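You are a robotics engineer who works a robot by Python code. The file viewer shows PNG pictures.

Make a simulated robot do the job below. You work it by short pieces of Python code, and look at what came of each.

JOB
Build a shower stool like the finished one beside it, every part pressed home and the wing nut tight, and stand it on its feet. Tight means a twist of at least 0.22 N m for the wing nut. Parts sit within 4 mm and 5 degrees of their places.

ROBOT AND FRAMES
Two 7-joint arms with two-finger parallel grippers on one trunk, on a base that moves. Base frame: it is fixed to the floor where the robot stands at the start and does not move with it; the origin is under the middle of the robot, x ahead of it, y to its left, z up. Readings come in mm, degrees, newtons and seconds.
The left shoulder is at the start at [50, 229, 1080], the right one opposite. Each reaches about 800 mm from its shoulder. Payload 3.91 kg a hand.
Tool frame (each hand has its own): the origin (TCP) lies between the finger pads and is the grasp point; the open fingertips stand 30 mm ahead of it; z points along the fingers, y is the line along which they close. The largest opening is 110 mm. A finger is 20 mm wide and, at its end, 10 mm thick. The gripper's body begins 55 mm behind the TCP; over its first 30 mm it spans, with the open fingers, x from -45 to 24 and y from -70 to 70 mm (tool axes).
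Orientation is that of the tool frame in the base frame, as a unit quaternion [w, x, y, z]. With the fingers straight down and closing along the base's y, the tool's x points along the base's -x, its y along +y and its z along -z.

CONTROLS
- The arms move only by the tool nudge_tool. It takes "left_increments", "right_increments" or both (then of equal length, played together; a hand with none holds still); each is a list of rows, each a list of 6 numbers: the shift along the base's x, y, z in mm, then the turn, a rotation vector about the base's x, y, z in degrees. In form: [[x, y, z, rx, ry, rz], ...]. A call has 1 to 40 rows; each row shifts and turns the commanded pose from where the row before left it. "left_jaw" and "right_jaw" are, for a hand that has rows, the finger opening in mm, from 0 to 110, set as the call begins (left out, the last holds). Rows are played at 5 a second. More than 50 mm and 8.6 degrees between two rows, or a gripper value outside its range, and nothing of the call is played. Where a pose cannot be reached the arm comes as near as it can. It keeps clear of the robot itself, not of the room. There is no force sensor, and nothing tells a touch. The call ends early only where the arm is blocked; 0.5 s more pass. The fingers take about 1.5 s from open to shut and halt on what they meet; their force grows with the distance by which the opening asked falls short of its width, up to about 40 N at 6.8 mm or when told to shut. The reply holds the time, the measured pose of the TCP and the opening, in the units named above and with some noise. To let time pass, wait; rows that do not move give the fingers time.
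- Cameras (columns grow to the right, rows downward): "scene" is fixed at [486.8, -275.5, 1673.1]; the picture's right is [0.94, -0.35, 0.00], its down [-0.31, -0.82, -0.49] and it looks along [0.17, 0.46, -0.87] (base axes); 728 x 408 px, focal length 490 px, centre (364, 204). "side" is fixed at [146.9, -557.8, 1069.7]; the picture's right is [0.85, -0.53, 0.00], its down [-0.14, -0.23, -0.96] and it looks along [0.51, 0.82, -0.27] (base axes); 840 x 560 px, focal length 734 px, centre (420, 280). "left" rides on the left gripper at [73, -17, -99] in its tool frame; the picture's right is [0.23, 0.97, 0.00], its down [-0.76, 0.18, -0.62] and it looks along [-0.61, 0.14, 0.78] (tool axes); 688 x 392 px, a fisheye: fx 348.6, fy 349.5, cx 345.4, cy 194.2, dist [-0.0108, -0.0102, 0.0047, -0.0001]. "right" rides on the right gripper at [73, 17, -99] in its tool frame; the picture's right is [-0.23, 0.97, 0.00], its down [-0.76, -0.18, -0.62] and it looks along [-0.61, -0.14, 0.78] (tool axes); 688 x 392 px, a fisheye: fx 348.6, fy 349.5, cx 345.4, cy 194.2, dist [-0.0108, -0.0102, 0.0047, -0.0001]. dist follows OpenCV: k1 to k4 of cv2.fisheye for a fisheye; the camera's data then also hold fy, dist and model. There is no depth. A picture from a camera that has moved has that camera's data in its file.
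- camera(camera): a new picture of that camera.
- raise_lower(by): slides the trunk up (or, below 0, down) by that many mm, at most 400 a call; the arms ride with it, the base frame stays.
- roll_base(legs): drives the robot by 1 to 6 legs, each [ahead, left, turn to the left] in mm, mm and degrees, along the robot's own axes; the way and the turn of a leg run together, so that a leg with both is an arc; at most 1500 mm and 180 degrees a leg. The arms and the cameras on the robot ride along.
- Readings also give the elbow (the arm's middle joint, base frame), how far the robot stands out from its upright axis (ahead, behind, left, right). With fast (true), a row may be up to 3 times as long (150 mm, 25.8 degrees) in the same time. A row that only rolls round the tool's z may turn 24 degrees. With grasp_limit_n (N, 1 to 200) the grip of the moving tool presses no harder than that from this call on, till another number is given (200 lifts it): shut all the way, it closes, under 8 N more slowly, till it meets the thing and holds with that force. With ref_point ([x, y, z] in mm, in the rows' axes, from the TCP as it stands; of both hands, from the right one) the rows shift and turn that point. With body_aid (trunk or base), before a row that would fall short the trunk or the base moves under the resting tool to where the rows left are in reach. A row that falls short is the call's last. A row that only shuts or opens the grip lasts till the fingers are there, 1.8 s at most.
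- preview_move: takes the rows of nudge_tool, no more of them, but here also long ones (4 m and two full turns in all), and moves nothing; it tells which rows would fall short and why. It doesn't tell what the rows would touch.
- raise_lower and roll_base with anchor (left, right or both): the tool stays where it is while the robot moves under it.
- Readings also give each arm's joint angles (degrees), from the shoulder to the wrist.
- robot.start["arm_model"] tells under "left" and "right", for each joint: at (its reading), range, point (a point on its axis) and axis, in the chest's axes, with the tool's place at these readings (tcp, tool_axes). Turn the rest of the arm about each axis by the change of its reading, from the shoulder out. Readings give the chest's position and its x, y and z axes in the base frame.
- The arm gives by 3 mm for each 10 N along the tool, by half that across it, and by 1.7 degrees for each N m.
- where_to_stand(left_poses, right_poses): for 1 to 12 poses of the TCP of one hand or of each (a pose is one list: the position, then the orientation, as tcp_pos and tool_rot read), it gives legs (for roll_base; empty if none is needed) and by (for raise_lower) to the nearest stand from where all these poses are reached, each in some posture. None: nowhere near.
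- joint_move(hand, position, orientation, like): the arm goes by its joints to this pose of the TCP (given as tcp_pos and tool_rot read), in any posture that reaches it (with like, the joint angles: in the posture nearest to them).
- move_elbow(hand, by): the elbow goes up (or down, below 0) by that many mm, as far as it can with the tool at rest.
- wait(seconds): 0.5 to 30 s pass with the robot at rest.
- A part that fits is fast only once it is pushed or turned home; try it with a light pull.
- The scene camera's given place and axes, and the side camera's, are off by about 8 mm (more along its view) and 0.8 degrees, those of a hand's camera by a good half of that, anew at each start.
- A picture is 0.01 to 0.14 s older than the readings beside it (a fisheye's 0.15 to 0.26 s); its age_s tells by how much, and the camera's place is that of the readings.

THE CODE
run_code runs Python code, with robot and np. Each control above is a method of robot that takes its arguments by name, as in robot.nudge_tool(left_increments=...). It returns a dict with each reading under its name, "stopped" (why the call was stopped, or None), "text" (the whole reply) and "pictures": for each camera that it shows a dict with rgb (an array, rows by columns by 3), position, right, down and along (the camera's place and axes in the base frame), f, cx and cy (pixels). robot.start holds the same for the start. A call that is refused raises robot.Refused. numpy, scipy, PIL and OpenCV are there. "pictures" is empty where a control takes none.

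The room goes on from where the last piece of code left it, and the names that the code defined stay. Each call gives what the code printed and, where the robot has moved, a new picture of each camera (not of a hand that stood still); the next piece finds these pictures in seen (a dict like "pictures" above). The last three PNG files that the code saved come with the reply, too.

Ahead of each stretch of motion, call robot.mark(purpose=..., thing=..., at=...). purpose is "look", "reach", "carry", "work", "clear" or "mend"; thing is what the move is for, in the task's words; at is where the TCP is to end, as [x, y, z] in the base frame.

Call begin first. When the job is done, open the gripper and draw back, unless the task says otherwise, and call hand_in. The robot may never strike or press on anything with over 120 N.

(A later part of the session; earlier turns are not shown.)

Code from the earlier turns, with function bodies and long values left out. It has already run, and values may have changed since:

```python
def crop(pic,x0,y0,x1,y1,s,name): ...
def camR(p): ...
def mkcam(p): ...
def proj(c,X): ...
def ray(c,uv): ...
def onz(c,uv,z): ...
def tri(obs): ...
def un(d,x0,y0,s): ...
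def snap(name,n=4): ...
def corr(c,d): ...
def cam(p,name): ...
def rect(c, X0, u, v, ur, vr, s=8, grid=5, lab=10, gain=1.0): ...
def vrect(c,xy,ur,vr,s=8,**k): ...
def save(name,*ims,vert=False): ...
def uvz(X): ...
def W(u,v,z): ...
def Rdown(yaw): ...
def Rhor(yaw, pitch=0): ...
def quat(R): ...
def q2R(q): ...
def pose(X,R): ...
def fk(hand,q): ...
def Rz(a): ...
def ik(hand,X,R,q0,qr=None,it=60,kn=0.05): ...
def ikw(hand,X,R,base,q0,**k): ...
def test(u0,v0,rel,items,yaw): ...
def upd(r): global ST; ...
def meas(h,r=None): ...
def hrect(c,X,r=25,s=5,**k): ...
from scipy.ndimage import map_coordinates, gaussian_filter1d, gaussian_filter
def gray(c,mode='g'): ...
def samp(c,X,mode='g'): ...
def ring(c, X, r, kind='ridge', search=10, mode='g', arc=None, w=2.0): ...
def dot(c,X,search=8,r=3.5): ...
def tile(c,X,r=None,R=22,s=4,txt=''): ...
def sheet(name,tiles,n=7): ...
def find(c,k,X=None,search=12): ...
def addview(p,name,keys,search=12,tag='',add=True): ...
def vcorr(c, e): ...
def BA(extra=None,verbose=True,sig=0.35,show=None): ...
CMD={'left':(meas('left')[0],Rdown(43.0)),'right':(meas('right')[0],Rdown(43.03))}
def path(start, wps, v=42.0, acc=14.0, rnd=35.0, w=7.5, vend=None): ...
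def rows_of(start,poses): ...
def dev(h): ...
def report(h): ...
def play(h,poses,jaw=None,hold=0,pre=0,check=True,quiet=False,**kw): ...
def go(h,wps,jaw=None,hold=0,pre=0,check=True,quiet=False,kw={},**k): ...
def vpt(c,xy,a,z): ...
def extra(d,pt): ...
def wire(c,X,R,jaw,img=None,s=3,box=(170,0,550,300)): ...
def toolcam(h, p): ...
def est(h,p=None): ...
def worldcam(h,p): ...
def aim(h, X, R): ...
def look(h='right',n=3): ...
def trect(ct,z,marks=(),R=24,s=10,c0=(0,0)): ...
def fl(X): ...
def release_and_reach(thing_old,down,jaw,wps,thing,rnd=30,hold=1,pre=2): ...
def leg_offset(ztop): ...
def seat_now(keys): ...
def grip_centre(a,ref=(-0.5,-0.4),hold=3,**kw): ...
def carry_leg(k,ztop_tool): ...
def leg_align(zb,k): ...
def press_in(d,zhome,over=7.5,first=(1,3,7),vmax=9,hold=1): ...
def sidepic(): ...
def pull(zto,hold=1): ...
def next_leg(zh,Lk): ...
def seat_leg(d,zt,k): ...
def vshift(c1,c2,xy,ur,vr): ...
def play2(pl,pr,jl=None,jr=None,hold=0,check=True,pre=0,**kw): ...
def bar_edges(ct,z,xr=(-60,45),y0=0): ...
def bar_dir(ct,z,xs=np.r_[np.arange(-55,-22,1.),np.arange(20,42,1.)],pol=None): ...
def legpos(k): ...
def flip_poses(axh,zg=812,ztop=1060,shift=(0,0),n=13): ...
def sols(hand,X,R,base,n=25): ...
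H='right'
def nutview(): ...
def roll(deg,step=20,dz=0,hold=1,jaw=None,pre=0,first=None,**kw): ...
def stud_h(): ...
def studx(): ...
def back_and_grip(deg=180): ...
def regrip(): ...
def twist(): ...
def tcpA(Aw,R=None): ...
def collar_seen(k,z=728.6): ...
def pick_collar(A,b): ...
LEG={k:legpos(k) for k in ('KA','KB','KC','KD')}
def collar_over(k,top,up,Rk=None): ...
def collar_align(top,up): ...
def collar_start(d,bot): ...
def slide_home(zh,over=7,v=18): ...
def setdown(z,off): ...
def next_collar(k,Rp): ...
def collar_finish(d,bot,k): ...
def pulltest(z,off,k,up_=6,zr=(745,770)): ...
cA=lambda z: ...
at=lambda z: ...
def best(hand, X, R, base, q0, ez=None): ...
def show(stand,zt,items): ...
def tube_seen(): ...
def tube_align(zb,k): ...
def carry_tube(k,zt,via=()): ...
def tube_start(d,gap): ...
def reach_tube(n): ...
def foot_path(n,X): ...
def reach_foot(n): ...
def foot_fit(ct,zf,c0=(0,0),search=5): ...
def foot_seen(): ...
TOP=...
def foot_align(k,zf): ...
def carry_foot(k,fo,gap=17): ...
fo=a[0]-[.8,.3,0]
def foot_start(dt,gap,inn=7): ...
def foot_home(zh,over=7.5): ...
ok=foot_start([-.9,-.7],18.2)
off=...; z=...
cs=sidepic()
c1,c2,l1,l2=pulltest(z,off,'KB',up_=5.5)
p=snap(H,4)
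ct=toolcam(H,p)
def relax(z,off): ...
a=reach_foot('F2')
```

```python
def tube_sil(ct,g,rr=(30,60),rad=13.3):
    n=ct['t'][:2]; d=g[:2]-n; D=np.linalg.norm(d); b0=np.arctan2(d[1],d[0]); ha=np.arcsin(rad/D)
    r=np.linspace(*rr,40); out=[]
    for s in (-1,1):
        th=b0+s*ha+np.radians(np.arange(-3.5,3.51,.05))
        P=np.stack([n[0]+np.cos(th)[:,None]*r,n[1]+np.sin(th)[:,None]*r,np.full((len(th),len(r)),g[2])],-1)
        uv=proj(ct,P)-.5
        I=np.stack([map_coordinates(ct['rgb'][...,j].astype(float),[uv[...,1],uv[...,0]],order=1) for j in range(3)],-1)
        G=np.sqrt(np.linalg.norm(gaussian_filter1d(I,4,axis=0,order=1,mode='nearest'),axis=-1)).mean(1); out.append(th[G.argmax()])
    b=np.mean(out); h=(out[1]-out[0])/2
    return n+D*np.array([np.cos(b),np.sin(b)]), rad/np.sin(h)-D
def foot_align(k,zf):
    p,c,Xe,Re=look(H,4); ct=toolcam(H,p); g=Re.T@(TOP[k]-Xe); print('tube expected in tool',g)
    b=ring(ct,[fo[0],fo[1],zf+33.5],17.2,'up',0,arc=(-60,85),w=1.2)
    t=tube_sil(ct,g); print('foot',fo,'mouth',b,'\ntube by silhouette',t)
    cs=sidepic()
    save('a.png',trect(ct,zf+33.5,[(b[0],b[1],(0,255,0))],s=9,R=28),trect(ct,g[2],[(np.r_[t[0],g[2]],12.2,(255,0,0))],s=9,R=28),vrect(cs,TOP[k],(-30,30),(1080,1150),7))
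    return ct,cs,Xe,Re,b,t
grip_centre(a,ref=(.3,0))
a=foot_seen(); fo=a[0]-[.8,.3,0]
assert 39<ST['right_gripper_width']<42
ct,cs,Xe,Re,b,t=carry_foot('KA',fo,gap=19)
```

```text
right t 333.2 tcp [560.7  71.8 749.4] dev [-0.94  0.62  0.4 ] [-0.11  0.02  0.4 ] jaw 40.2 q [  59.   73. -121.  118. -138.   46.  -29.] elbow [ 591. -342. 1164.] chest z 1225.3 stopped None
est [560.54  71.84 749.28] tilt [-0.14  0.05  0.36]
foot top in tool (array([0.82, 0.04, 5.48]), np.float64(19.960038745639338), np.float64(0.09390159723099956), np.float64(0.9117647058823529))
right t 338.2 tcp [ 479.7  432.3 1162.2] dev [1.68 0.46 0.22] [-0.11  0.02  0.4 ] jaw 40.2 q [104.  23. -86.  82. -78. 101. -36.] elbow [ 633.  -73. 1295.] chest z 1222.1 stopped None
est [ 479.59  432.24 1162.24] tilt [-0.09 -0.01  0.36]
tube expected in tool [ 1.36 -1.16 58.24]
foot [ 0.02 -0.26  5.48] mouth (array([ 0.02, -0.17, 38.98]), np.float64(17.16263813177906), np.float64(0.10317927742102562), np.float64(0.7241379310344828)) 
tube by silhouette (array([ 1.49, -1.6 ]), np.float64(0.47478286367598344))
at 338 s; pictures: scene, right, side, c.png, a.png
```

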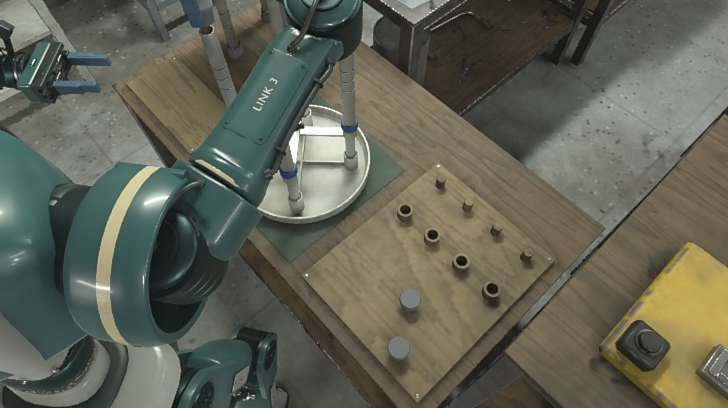

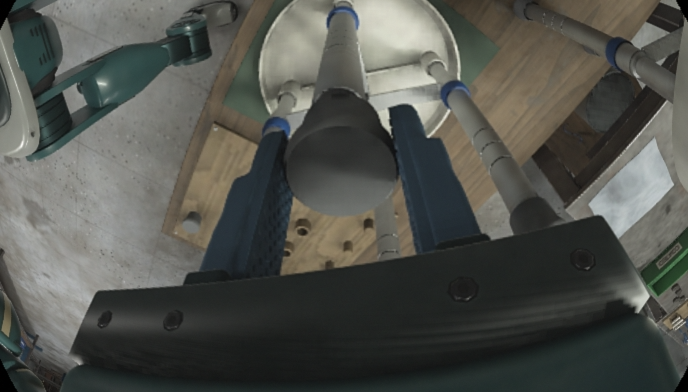

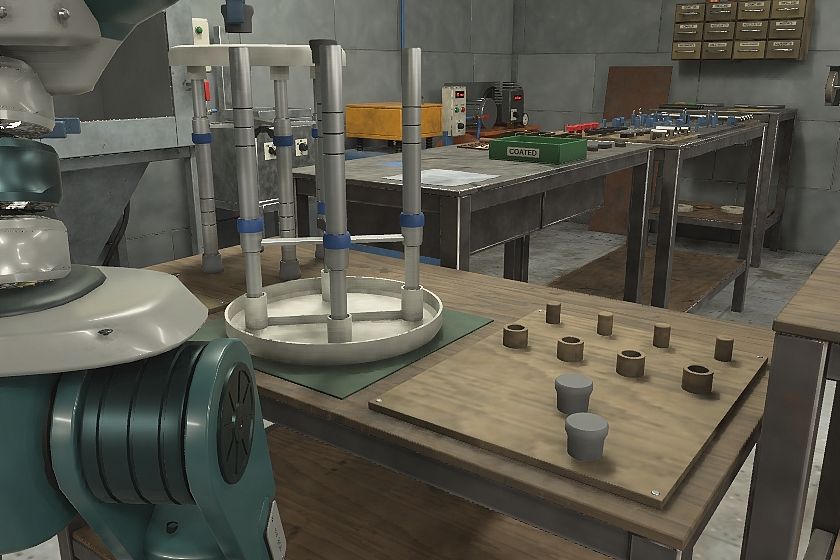

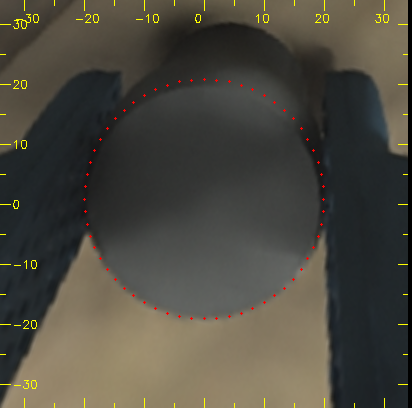

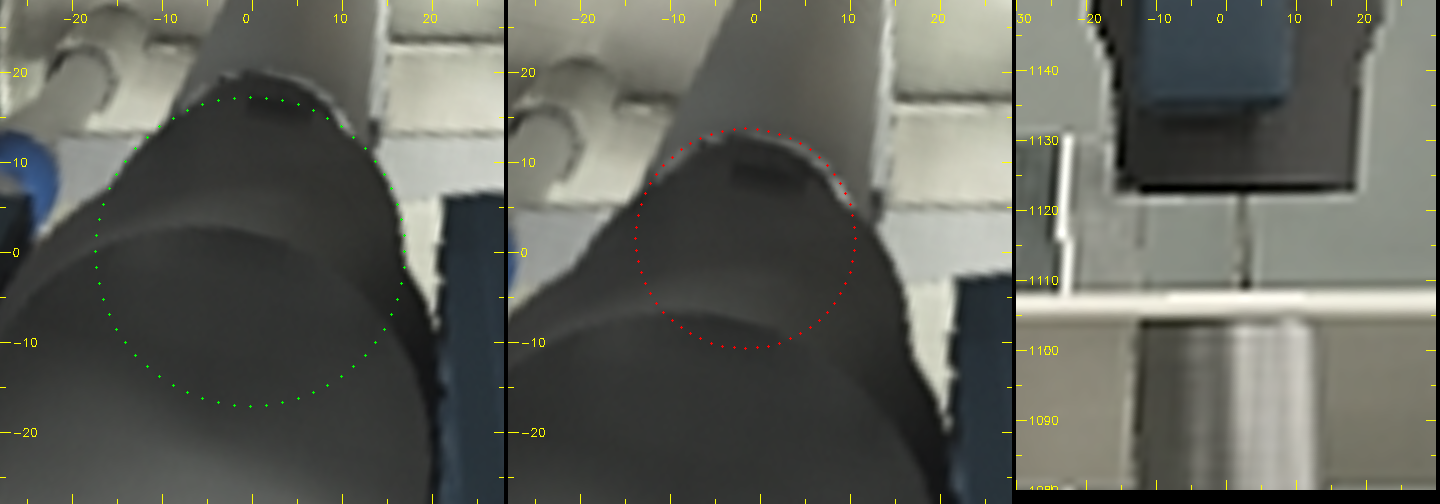

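```python
def foot_finish(k,d):
    Xe=est(H)[0]; gap=Xe[2]-fo[2]-33.5-1104
    if not foot_start(d,gap): return None
    robot.mark(purpose='work',thing='foot',at=fl(np.r_[TOP[k][:2],1117.4+fo[2]]))
    z,off=foot_home(1117.4+fo[2],over=8)
    c1=sidepic()
    if abs(z-1117.4-fo[2])<2:
        c1,c2,l1,l2=pulltest(z,off,k,up_=5.8)
    else: c2=c1
    p=snap(H,4); ct=toolcam(H,p)
    save('a.png',trect(ct,fo[2],[(fo+[.8,.3,0],20.2,(255,0,0))],s=7,R=34),vrect(c1,TOP[k],(-30,30),(1065,1135),7),vrect(c2,TOP[k],(-30,30),(1065,1135),7))
    return z,off
z,off=foot_finish('KA',[1.1,-1.4])
```

```text
right t 339.7 tcp [ 477.3  430.8 1136.3] dev [ 0.84 -0.18  0.58] [-0.11  0.02  0.4 ] jaw 40.2 q [102.  24. -87.  85. -80.  98. -35.] elbow [ 637.  -74. 1279.] chest z 1222.1 stopped None
went down 25.631122905924485 of 26.260689746137814
right t 341.2 tcp [ 476.5  430.7 1125. ] dev [ 0.04 -0.28 11.01] [ 0.22 -0.05  0.4 ] jaw 40.2 q [100.  24. -88.  86. -81.  97. -35.] elbow [ 638.  -74. 1275.] chest z 1223.2 stopped None
home expected 1122.8815064480987 at 1124.1992459780215 give 9.317739529922846
right t 342.2 tcp [ 478.   430.  1124.7] dev [ 1.54 -0.98 -4.41] [-0.09  0.14  0.28] jaw 40.2 q [100.  24. -88.  86. -81.  97. -35.] elbow [ 638.  -74. 1275.] chest z 1221.5 stopped None
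hand rose 0.5 sockets {'KA': array([0.31, 1.02], dtype=float32), 'KC': array([0.13, 0.03], dtype=float32), 'KD': array([0.42, 0.38], dtype=float32)}
at 342 s; pictures: scene, right, left, side, a.png
```

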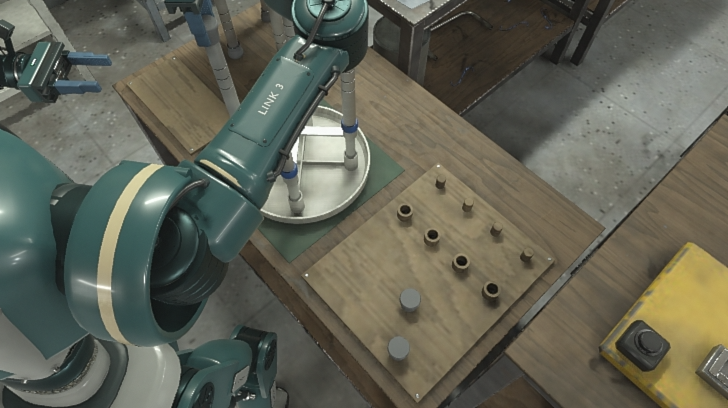

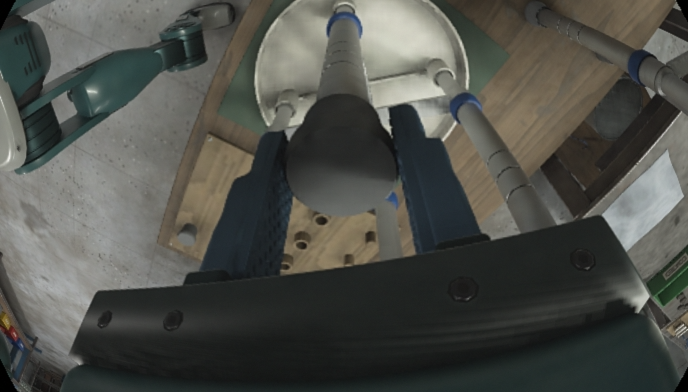

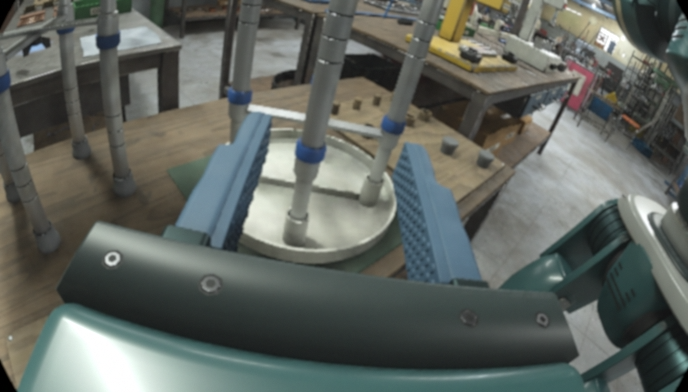

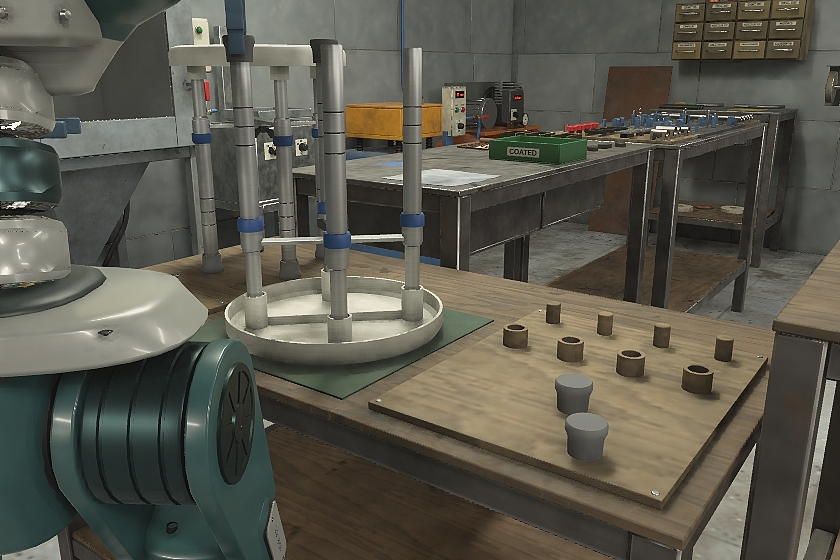

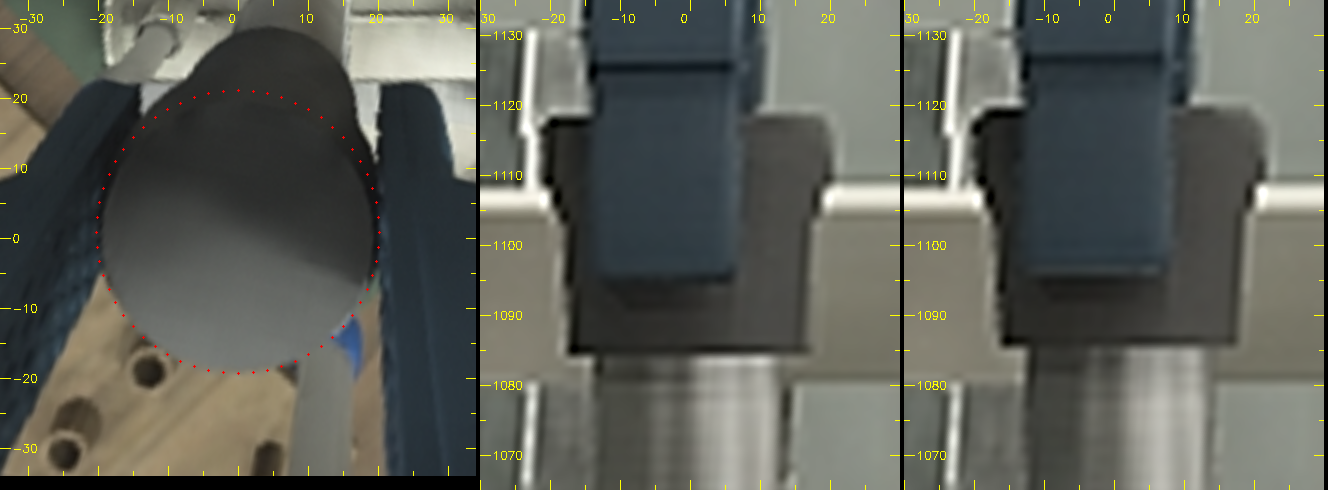

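```python
setdown(z,off)
a=reach_foot('F3')
cs=sidepic()
S=W(847,402,0)
save('a.png',vrect(cs,S,(-30,30),(695,855),5),vrect(cs,TOP['KA'],(-30,30),(965,1125),5)[::-1].copy())
```

```text
right t 350.1 tcp [683.3 -17.6 749.3] dev [-0.4  -0.05  0.3 ] [ 0.11 -0.02 -0.08] jaw 62.5 q [  70.   88. -132.  102. -113.   31.  -70.] elbow [ 548. -400. 1201.] chest z 1221.3 stopped None
est [683.93 -18.11 748.61] tilt [ 0.08  0.02 -0.1 ]
foot top in tool (array([0.55, 3.27, 4.81]), np.float64(20.61244471681939), np.float64(0.08898653303518955), np.float64(1.0))
at 350 s; pictures: scene, right, left, side, c.png, a.png
```

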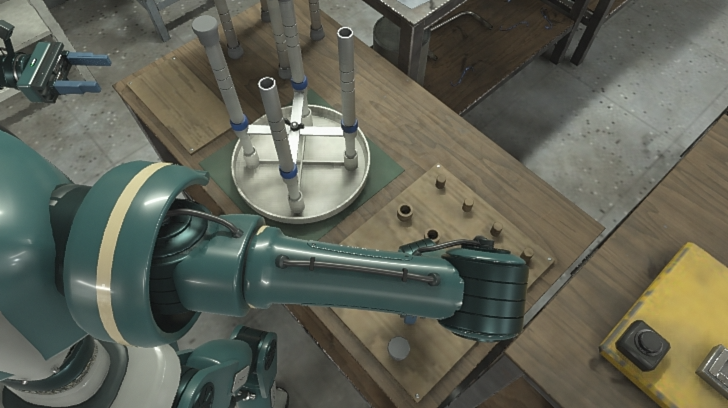

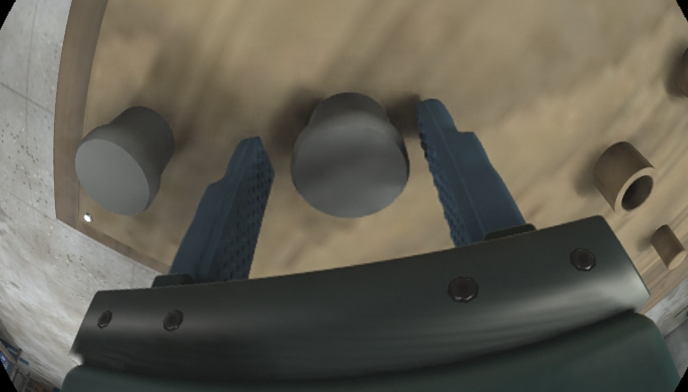

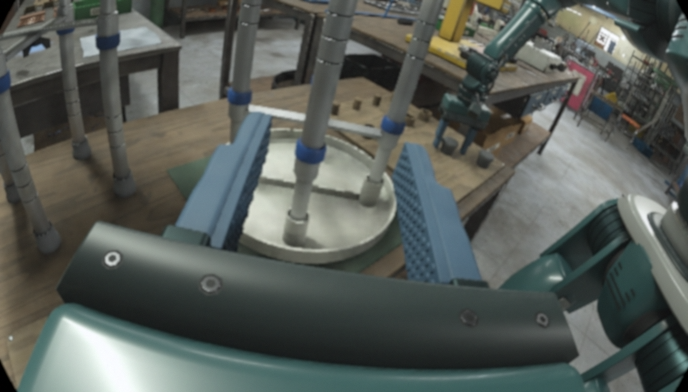

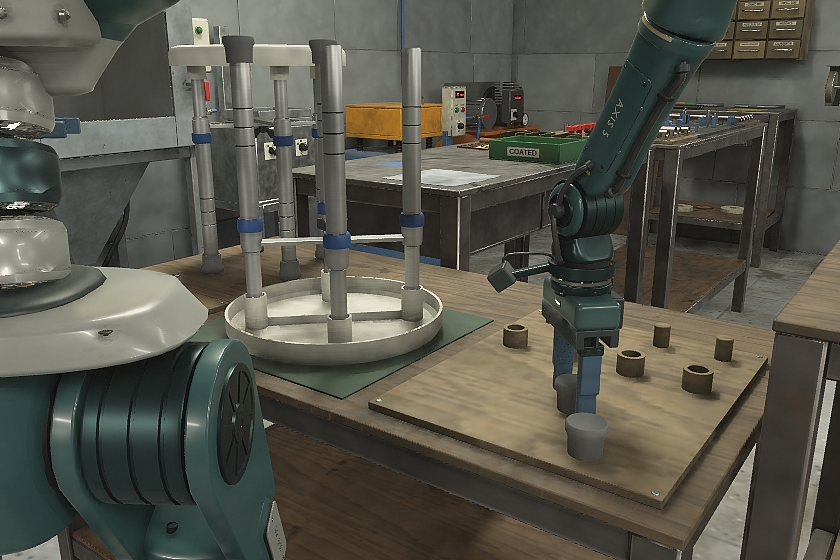

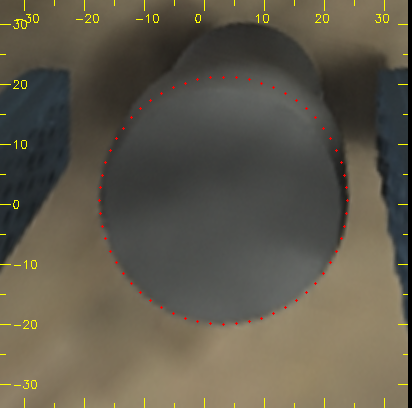

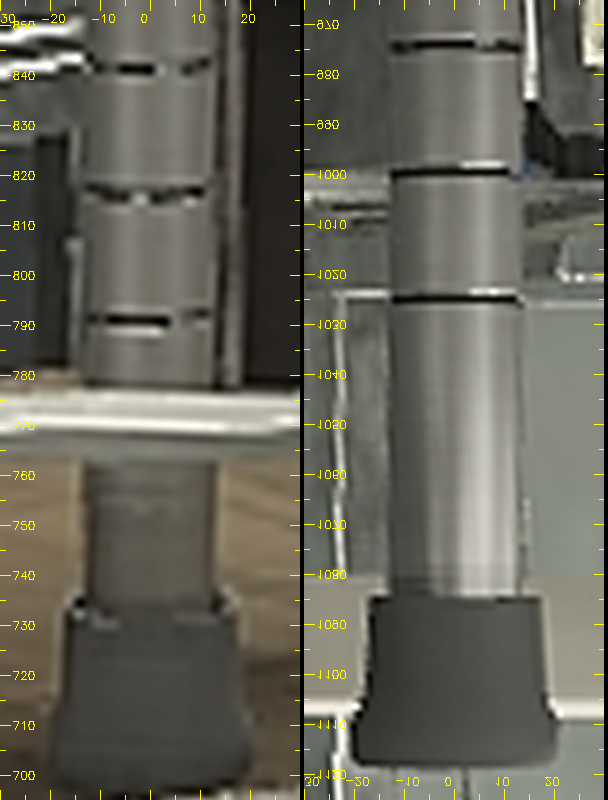

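```python
grip_centre(a,ref=(.6,.6))
a=foot_seen(); fo=a[0]-[.8,.3,0]
assert 39<ST['right_gripper_width']<42
csn=cam(snap('scene',4),'scene')
for k in ('KC','KD'):
    r_=ring(csn,TOP[k],11.8,'ridge',4,w=1.5); print(k,r_[0]-TOP[k]); TOP[k]=r_[0]
ct,cs,Xe,Re,b,t=carry_foot('KC',fo,gap=19)
```

```text
right t 351.0 tcp [684.6 -15.6 748.8] dev [-0.2  -0.48 -0.2 ] [ 0.    0.   -0.19] jaw 40.0 q [  71.   88. -132.  102. -112.   31.  -70.] elbow [ 549. -396. 1201.] chest z 1221.3 stopped None
est [684.   -16.45 749.17] tilt [-0.05 -0.   -0.24]
foot top in tool (array([ 0.45, -0.11,  5.37]), np.float64(20.400973219907225), np.float64(0.09916261349373912), np.float64(1.0))
KC [ 0.52 -0.25  0.  ]
KD [-0.04 -0.69  0.  ]
right t 355.3 tcp [ 691.9  343.4 1160.3] dev [-0.15  1.44 -1.57] [ 0.    0.   -0.19] jaw 40.0 q [102.  48. -85.  78. -85. 105. -66.] elbow [ 650. -203. 1270.] chest z 1223.5 stopped None
est [ 692.47  343.32 1161.02] tilt [-0.06 -0.   -0.19]
tube expected in tool [-0.49 -1.77 57.02]
foot [-0.35 -0.41  5.37] mouth (array([ 0.16, -0.33, 38.87]), np.float64(17.167237352069474), np.float64(0.23096216200414332), np.float64(1.0)) 
tube by silhouette (array([-0.35, -2.25]), np.float64(-0.6586897703141119))
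at 355 s; pictures: scene, right, side, c.png, a.png
```

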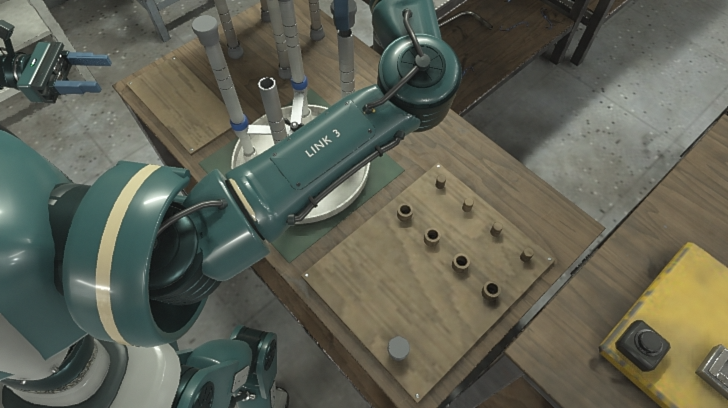

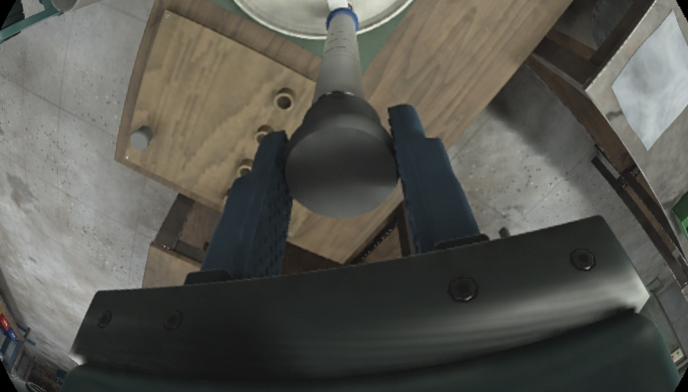

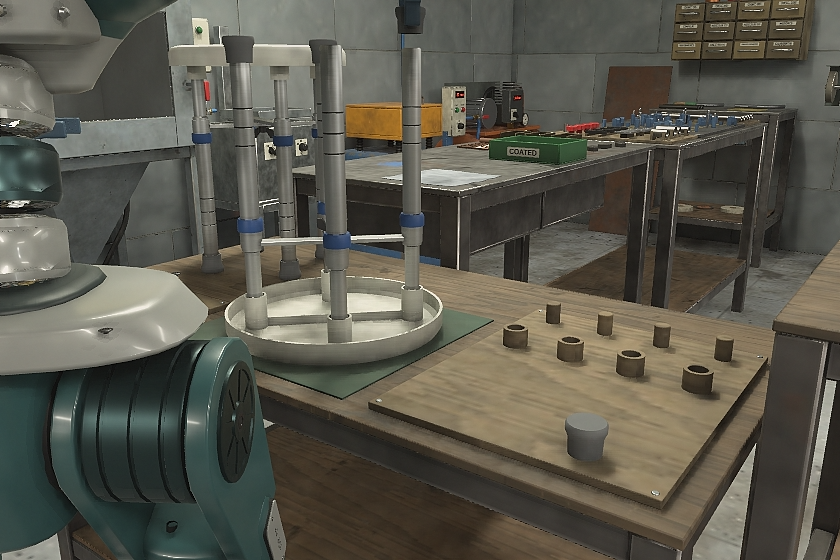

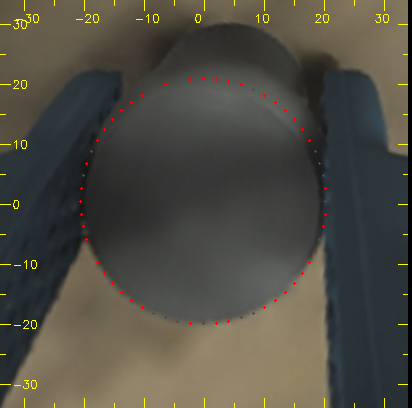

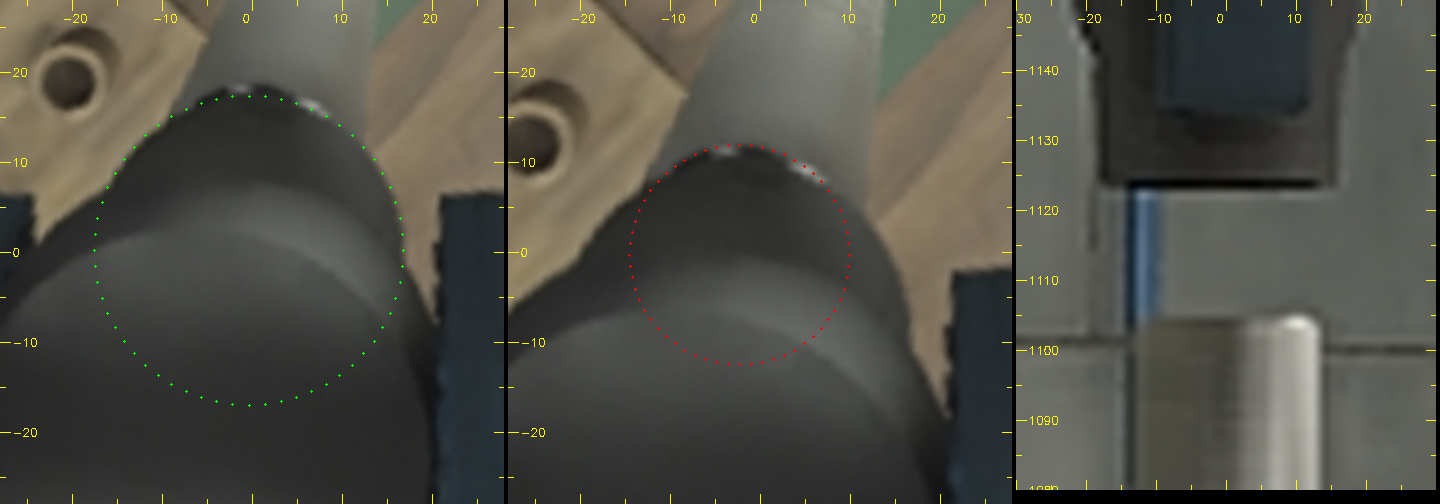

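```python
z,off=foot_finish('KC',[-1.0,-1.9])
```

```text
right t 356.8 tcp [ 691.1  338.9 1138.9] dev [-1.13 -0.92  2.18] [ 0.    0.   -0.19] jaw 40.0 q [101.  50. -88.  81. -84. 102. -65.] elbow [ 649. -211. 1266.] chest z 1221.7 stopped None
went down 22.310827392232568 of 25.152117822570744
right t 358.3 tcp [ 690.9  341.1 1123.1] dev [-1.33  1.28 10.32] [ 0.2  -0.16 -0.3 ] jaw 40.0 q [100.  50. -88.  82. -85. 100. -65.] elbow [ 651. -215. 1257.] chest z 1221.7 stopped None
home expected 1122.7704716512335 at 1122.8215655745928 give 8.051093923359304
right t 359.3 tcp [ 691.6  340.5 1123.2] dev [-0.63  0.68 -3.43] [ 0.02  0.11 -0.19] jaw 40.0 q [100.  50. -88.  82. -85. 100. -65.] elbow [ 646. -214. 1255.] chest z 1220.3 stopped None
hand rose 0.3 sockets {'KA': array([-0.03,  0.01], dtype=float32), 'KC': array([-0.,  0.], dtype=float32), 'KD': array([0.01, 0.01], dtype=float32)}
at 359 s; pictures: scene, right, left, side, a.png
```

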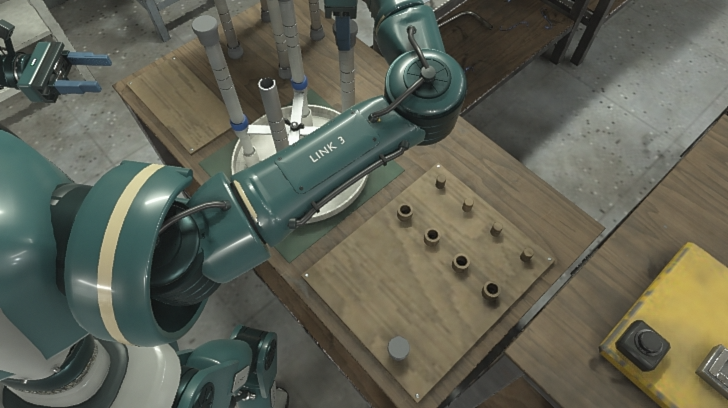

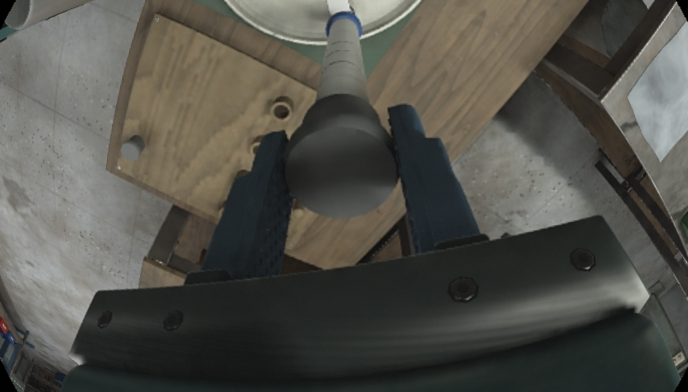

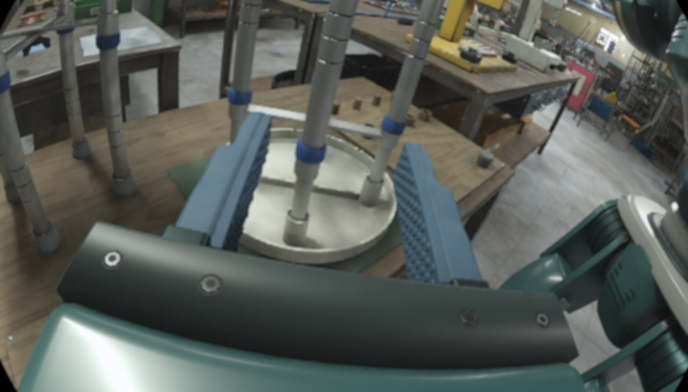

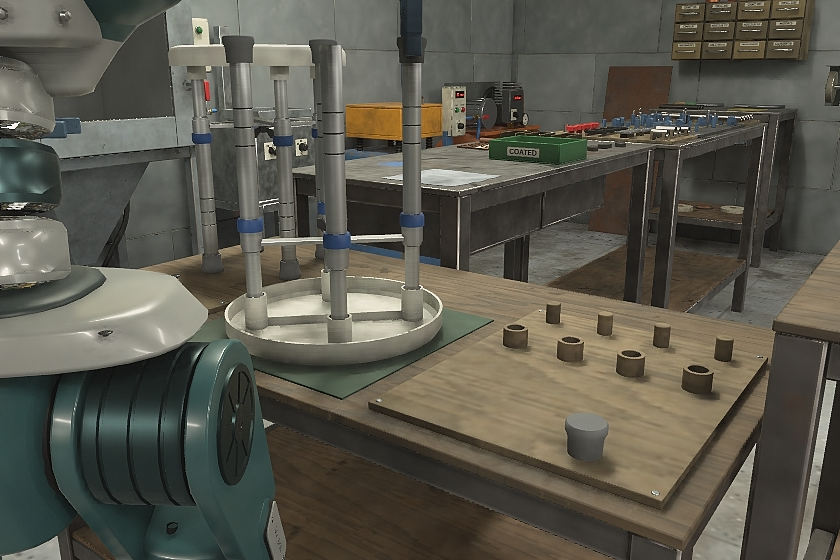

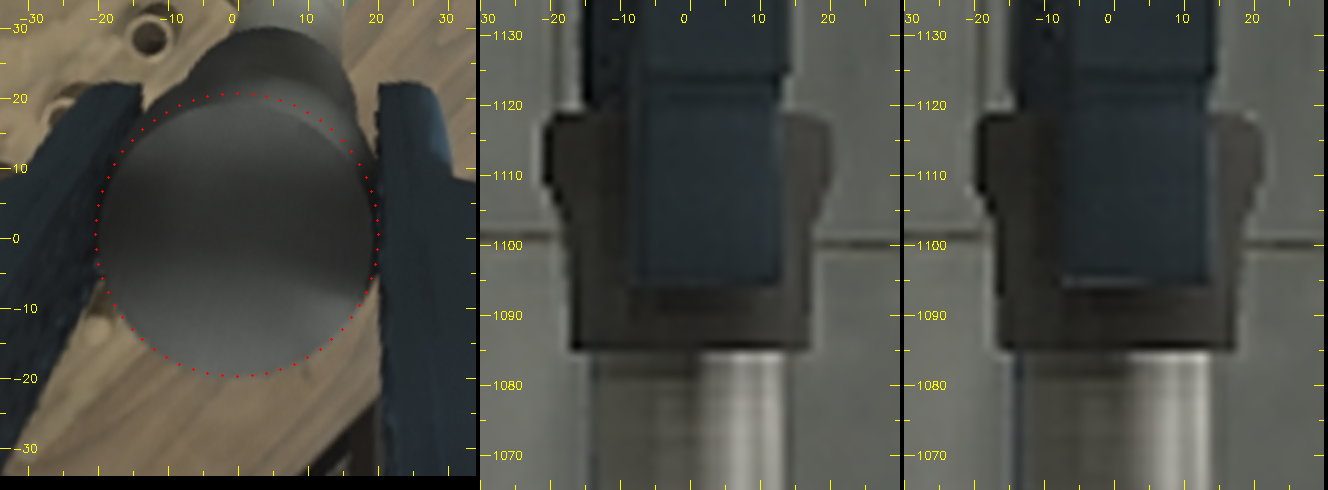

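```python
c1=sidepic(); X,R=CMD[H]; z1=est(H)[0][2]
play(H,[(X+[0,0,1.5],R),(X+[0,0,3],R)],hold=1)
c2=sidepic(); print('rose',est(H)[0][2]-z1,{q:vshift(c1,c2,LEG[q],(-22,22),(745,770)) for q in ('KA','KC','KD')}, 'foot',vshift(c1,c2,TOP['KC'],(-22,22),(1078,1092)),'groove',vshift(c1,c2,TOP['KC'],(-12,12),(990,1035)))
```

```text
right t 360.4 tcp [ 690.8  338.8 1130.8] dev [-1.43 -1.02  1.17] [-0.09  0.14 -0.19] jaw 40.0 q [100.  50. -88.  82. -85. 101. -65.] elbow [ 649. -210. 1262.] chest z 1221.7 stopped None
rose 8.146686088748083 {'KA': array([ 0.28, -0.07], dtype=float32), 'KC': array([ 0.6 , -0.22], dtype=float32), 'KD': array([-0.08, -0.16], dtype=float32)} foot [-0.1   3.26] groove [ 0.29 -0.04]
at 360 s; pictures: scene, right, side
```

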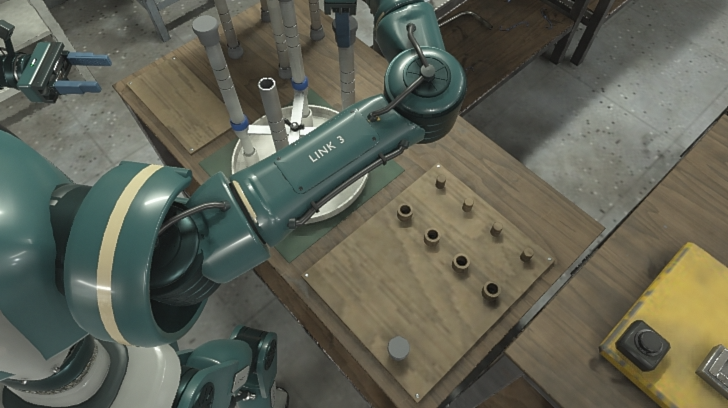

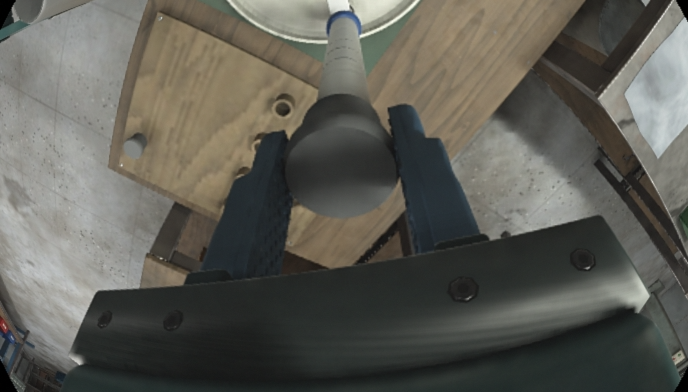

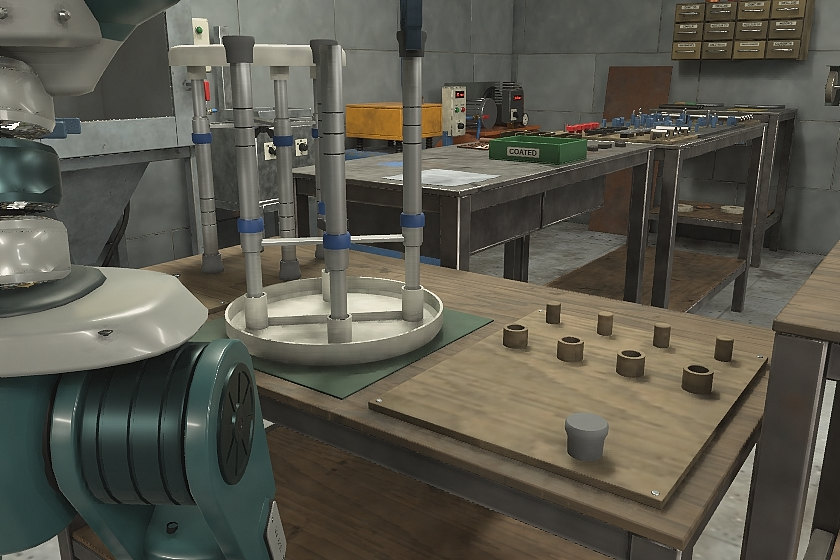

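```python
robot.mark(purpose='mend',thing='foot',at=fl(np.r_[TOP['KC'][:2],1123]))
X,R=CMD[H]
play(H,[(np.r_[X[:2],zz],R) for zz in (1135,1144,1151,1154)],hold=1)
ct,cs,Xe,Re,b,t=foot_align('KC',fo[2])
```

```text
right t 361.4 tcp [ 690.3  338.3 1155.4] dev [-1.93 -1.52  1.4 ] [-0.09  0.14 -0.19] jaw 40.0 q [102.  49. -86.  80. -84. 104. -65.] elbow [ 651. -209. 1268.] chest z 1221.6 stopped None
est [ 690.62  339.17 1155.06] tilt [-0.    0.17 -0.2 ]
tube expected in tool [-0.7   2.79 51.06]
foot [-0.35 -0.41  5.37] mouth (array([ 0.03, -0.24, 38.87]), np.float64(17.17292814007386), np.float64(0.09196335938474753), np.float64(1.0)) 
tube by silhouette (array([-0.18,  0.56]), np.float64(-0.6422109379505088))
at 361 s; pictures: scene, right, side, a.png
```

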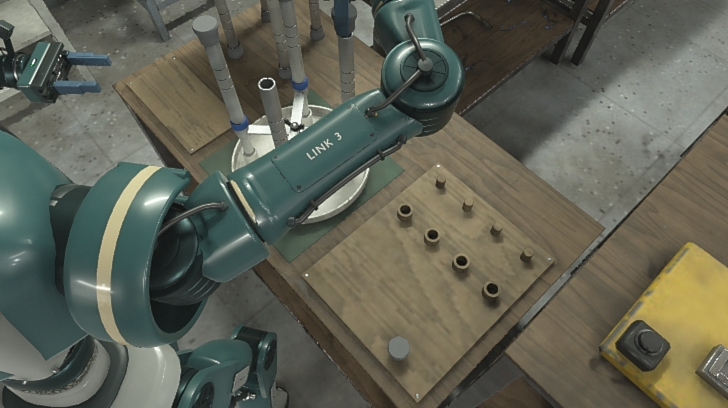

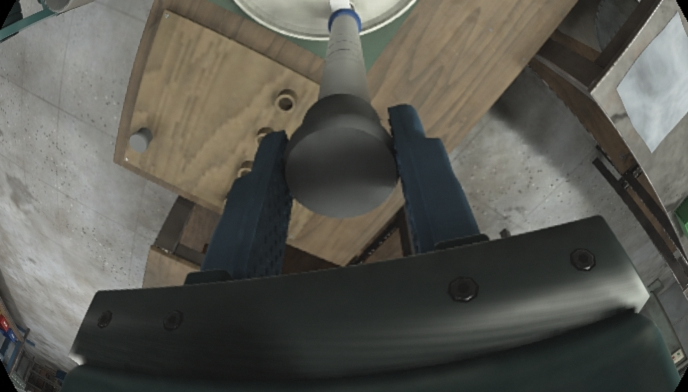

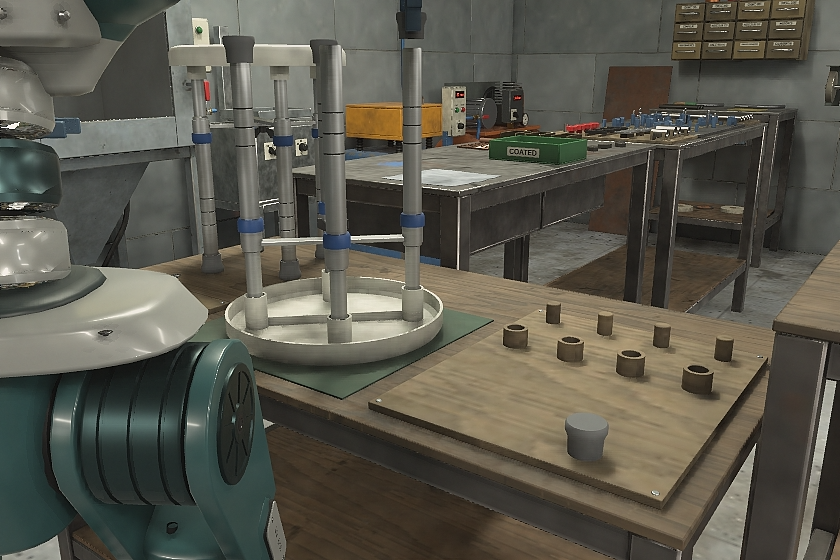

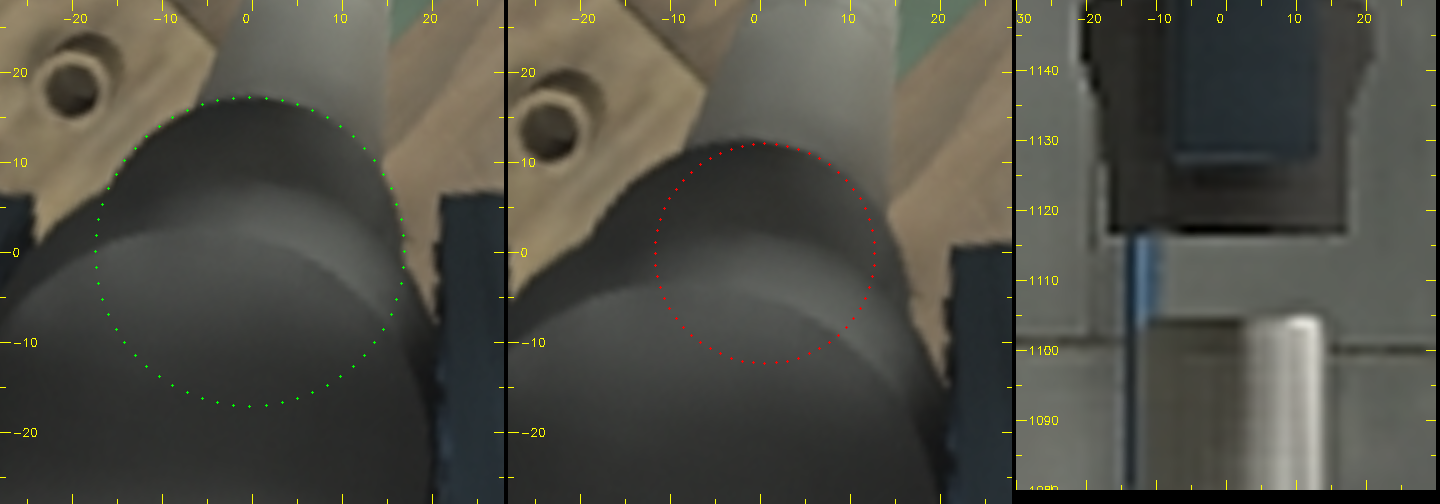

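```python
ok=foot_start([-.4,.7],12.2)
z,off=foot_home(1122.8,over=10)
c1=sidepic(); p=snap(H,4); ct=toolcam(H,p)
save('a.png',trect(ct,fo[2],[(fo+[.8,.3,0],20.2,(255,0,0))],s=7,R=34),vrect(c1,TOP['KC'],(-30,30),(1065,1135),7))
```

```text
right t 362.9 tcp [ 691.3  339.1 1135.3] dev [-1.57 -1.2   0.5 ] [-0.09  0.14 -0.19] jaw 40.0 q [100.  50. -87.  81. -85. 102. -65.] elbow [ 651. -208. 1262.] chest z 1221.6 stopped None
went down 19.972477095965132 of 19.2
right t 364.4 tcp [ 691.4  340.1 1122.5] dev [-1.47 -0.2   9.99] [ 0.    0.   -0.19] jaw 40.0 q [ 99.  50. -87.  82. -86. 100. -65.] elbow [ 650. -213. 1256.] chest z 1221.9 stopped None
home expected 1122.8 at 1122.3849977074924 give 9.584997707492448
at 364 s; pictures: scene, right, left, side, a.png
```

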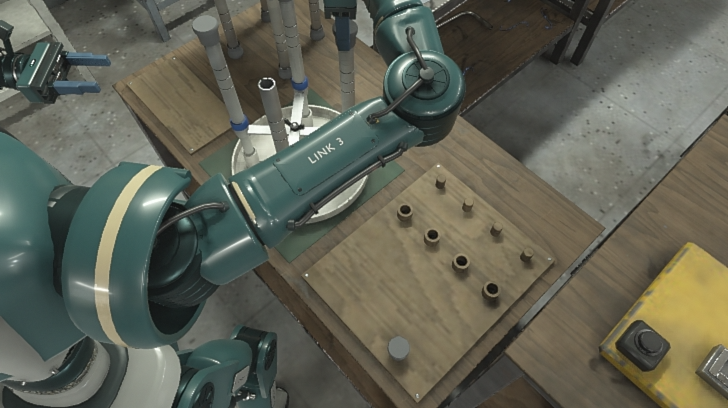

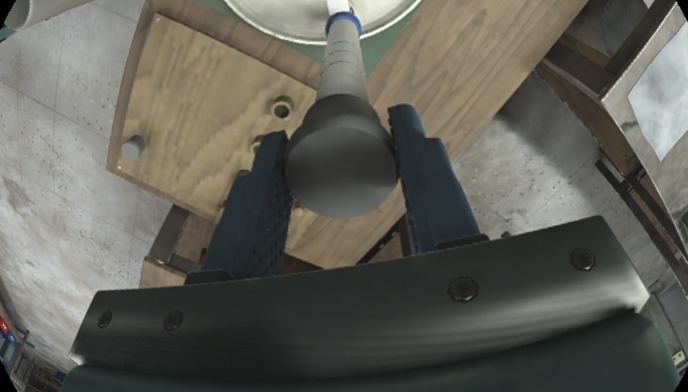

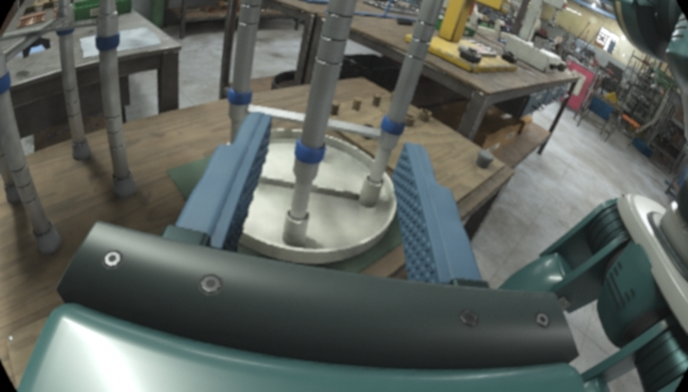

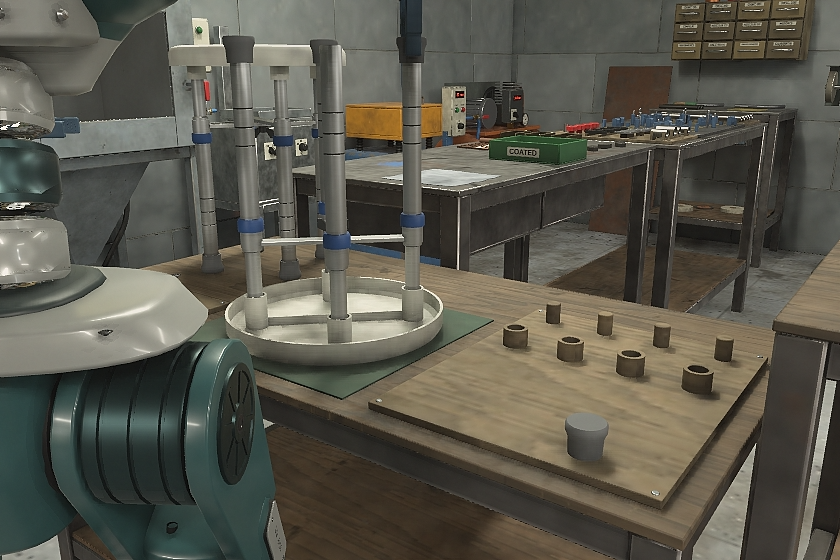

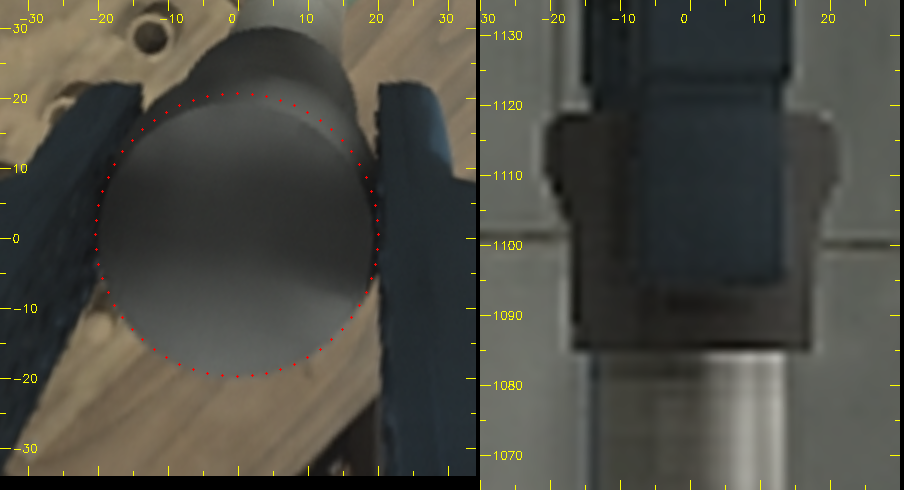

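```python
X,R=CMD[H]
play(H,[(X-[0,0,1.7],R),(X-[0,0,3.2],R)],hold=1); z=est(H)[0][2]; print('z',z)
c1=sidepic()
play(H,[(np.r_[X[:2],zz],R) for zz in (1115,1121,1125,1127.5,1129.6)],hold=1)
c2=sidepic(); print('rose',est(H)[0][2]-z,{q:vshift(c1,c2,LEG[q],(-22,22),(745,770)) for q in ('KA','KC','KD')}, 'foot',vshift(c1,c2,TOP['KC'],(-22,22),(1078,1092)),'groove',vshift(c1,c2,TOP['KC'],(-12,12),(990,1035)))
save('a.png',vrect(c1,TOP['KC'],(-30,30),(1015,1135),5),vrect(c2,TOP['KC'],(-30,30),(1015,1135),5))
```

```text
right t 365.4 tcp [ 691.   339.9 1122.5] dev [-1.87 -0.4  13.19] [ 0.2  -0.16 -0.19] jaw 40.0 q [ 99.  50. -87.  82. -86. 100. -65.] elbow [ 650. -213. 1256.] chest z 1221.8 stopped None
z 1123.0011497455578
right t 366.7 tcp [ 692.5  340.7 1125.2] dev [-0.37  0.4  -4.4 ] [-0.25 -0.07 -0.05] jaw 40.0 q [ 99.  50. -87.  82. -86. 101. -65.] elbow [ 650. -211. 1257.] chest z 1221.9 stopped None
rose 2.62702519444224 {'KA': array([1.96, 0.1 ], dtype=float32), 'KC': array([-0.93, -0.45], dtype=float32), 'KD': array([2.5 , 1.89], dtype=float32)} foot [0.15 2.59] groove [ 0.41 -2.09]
at 367 s; pictures: scene, left, side, a.png
```

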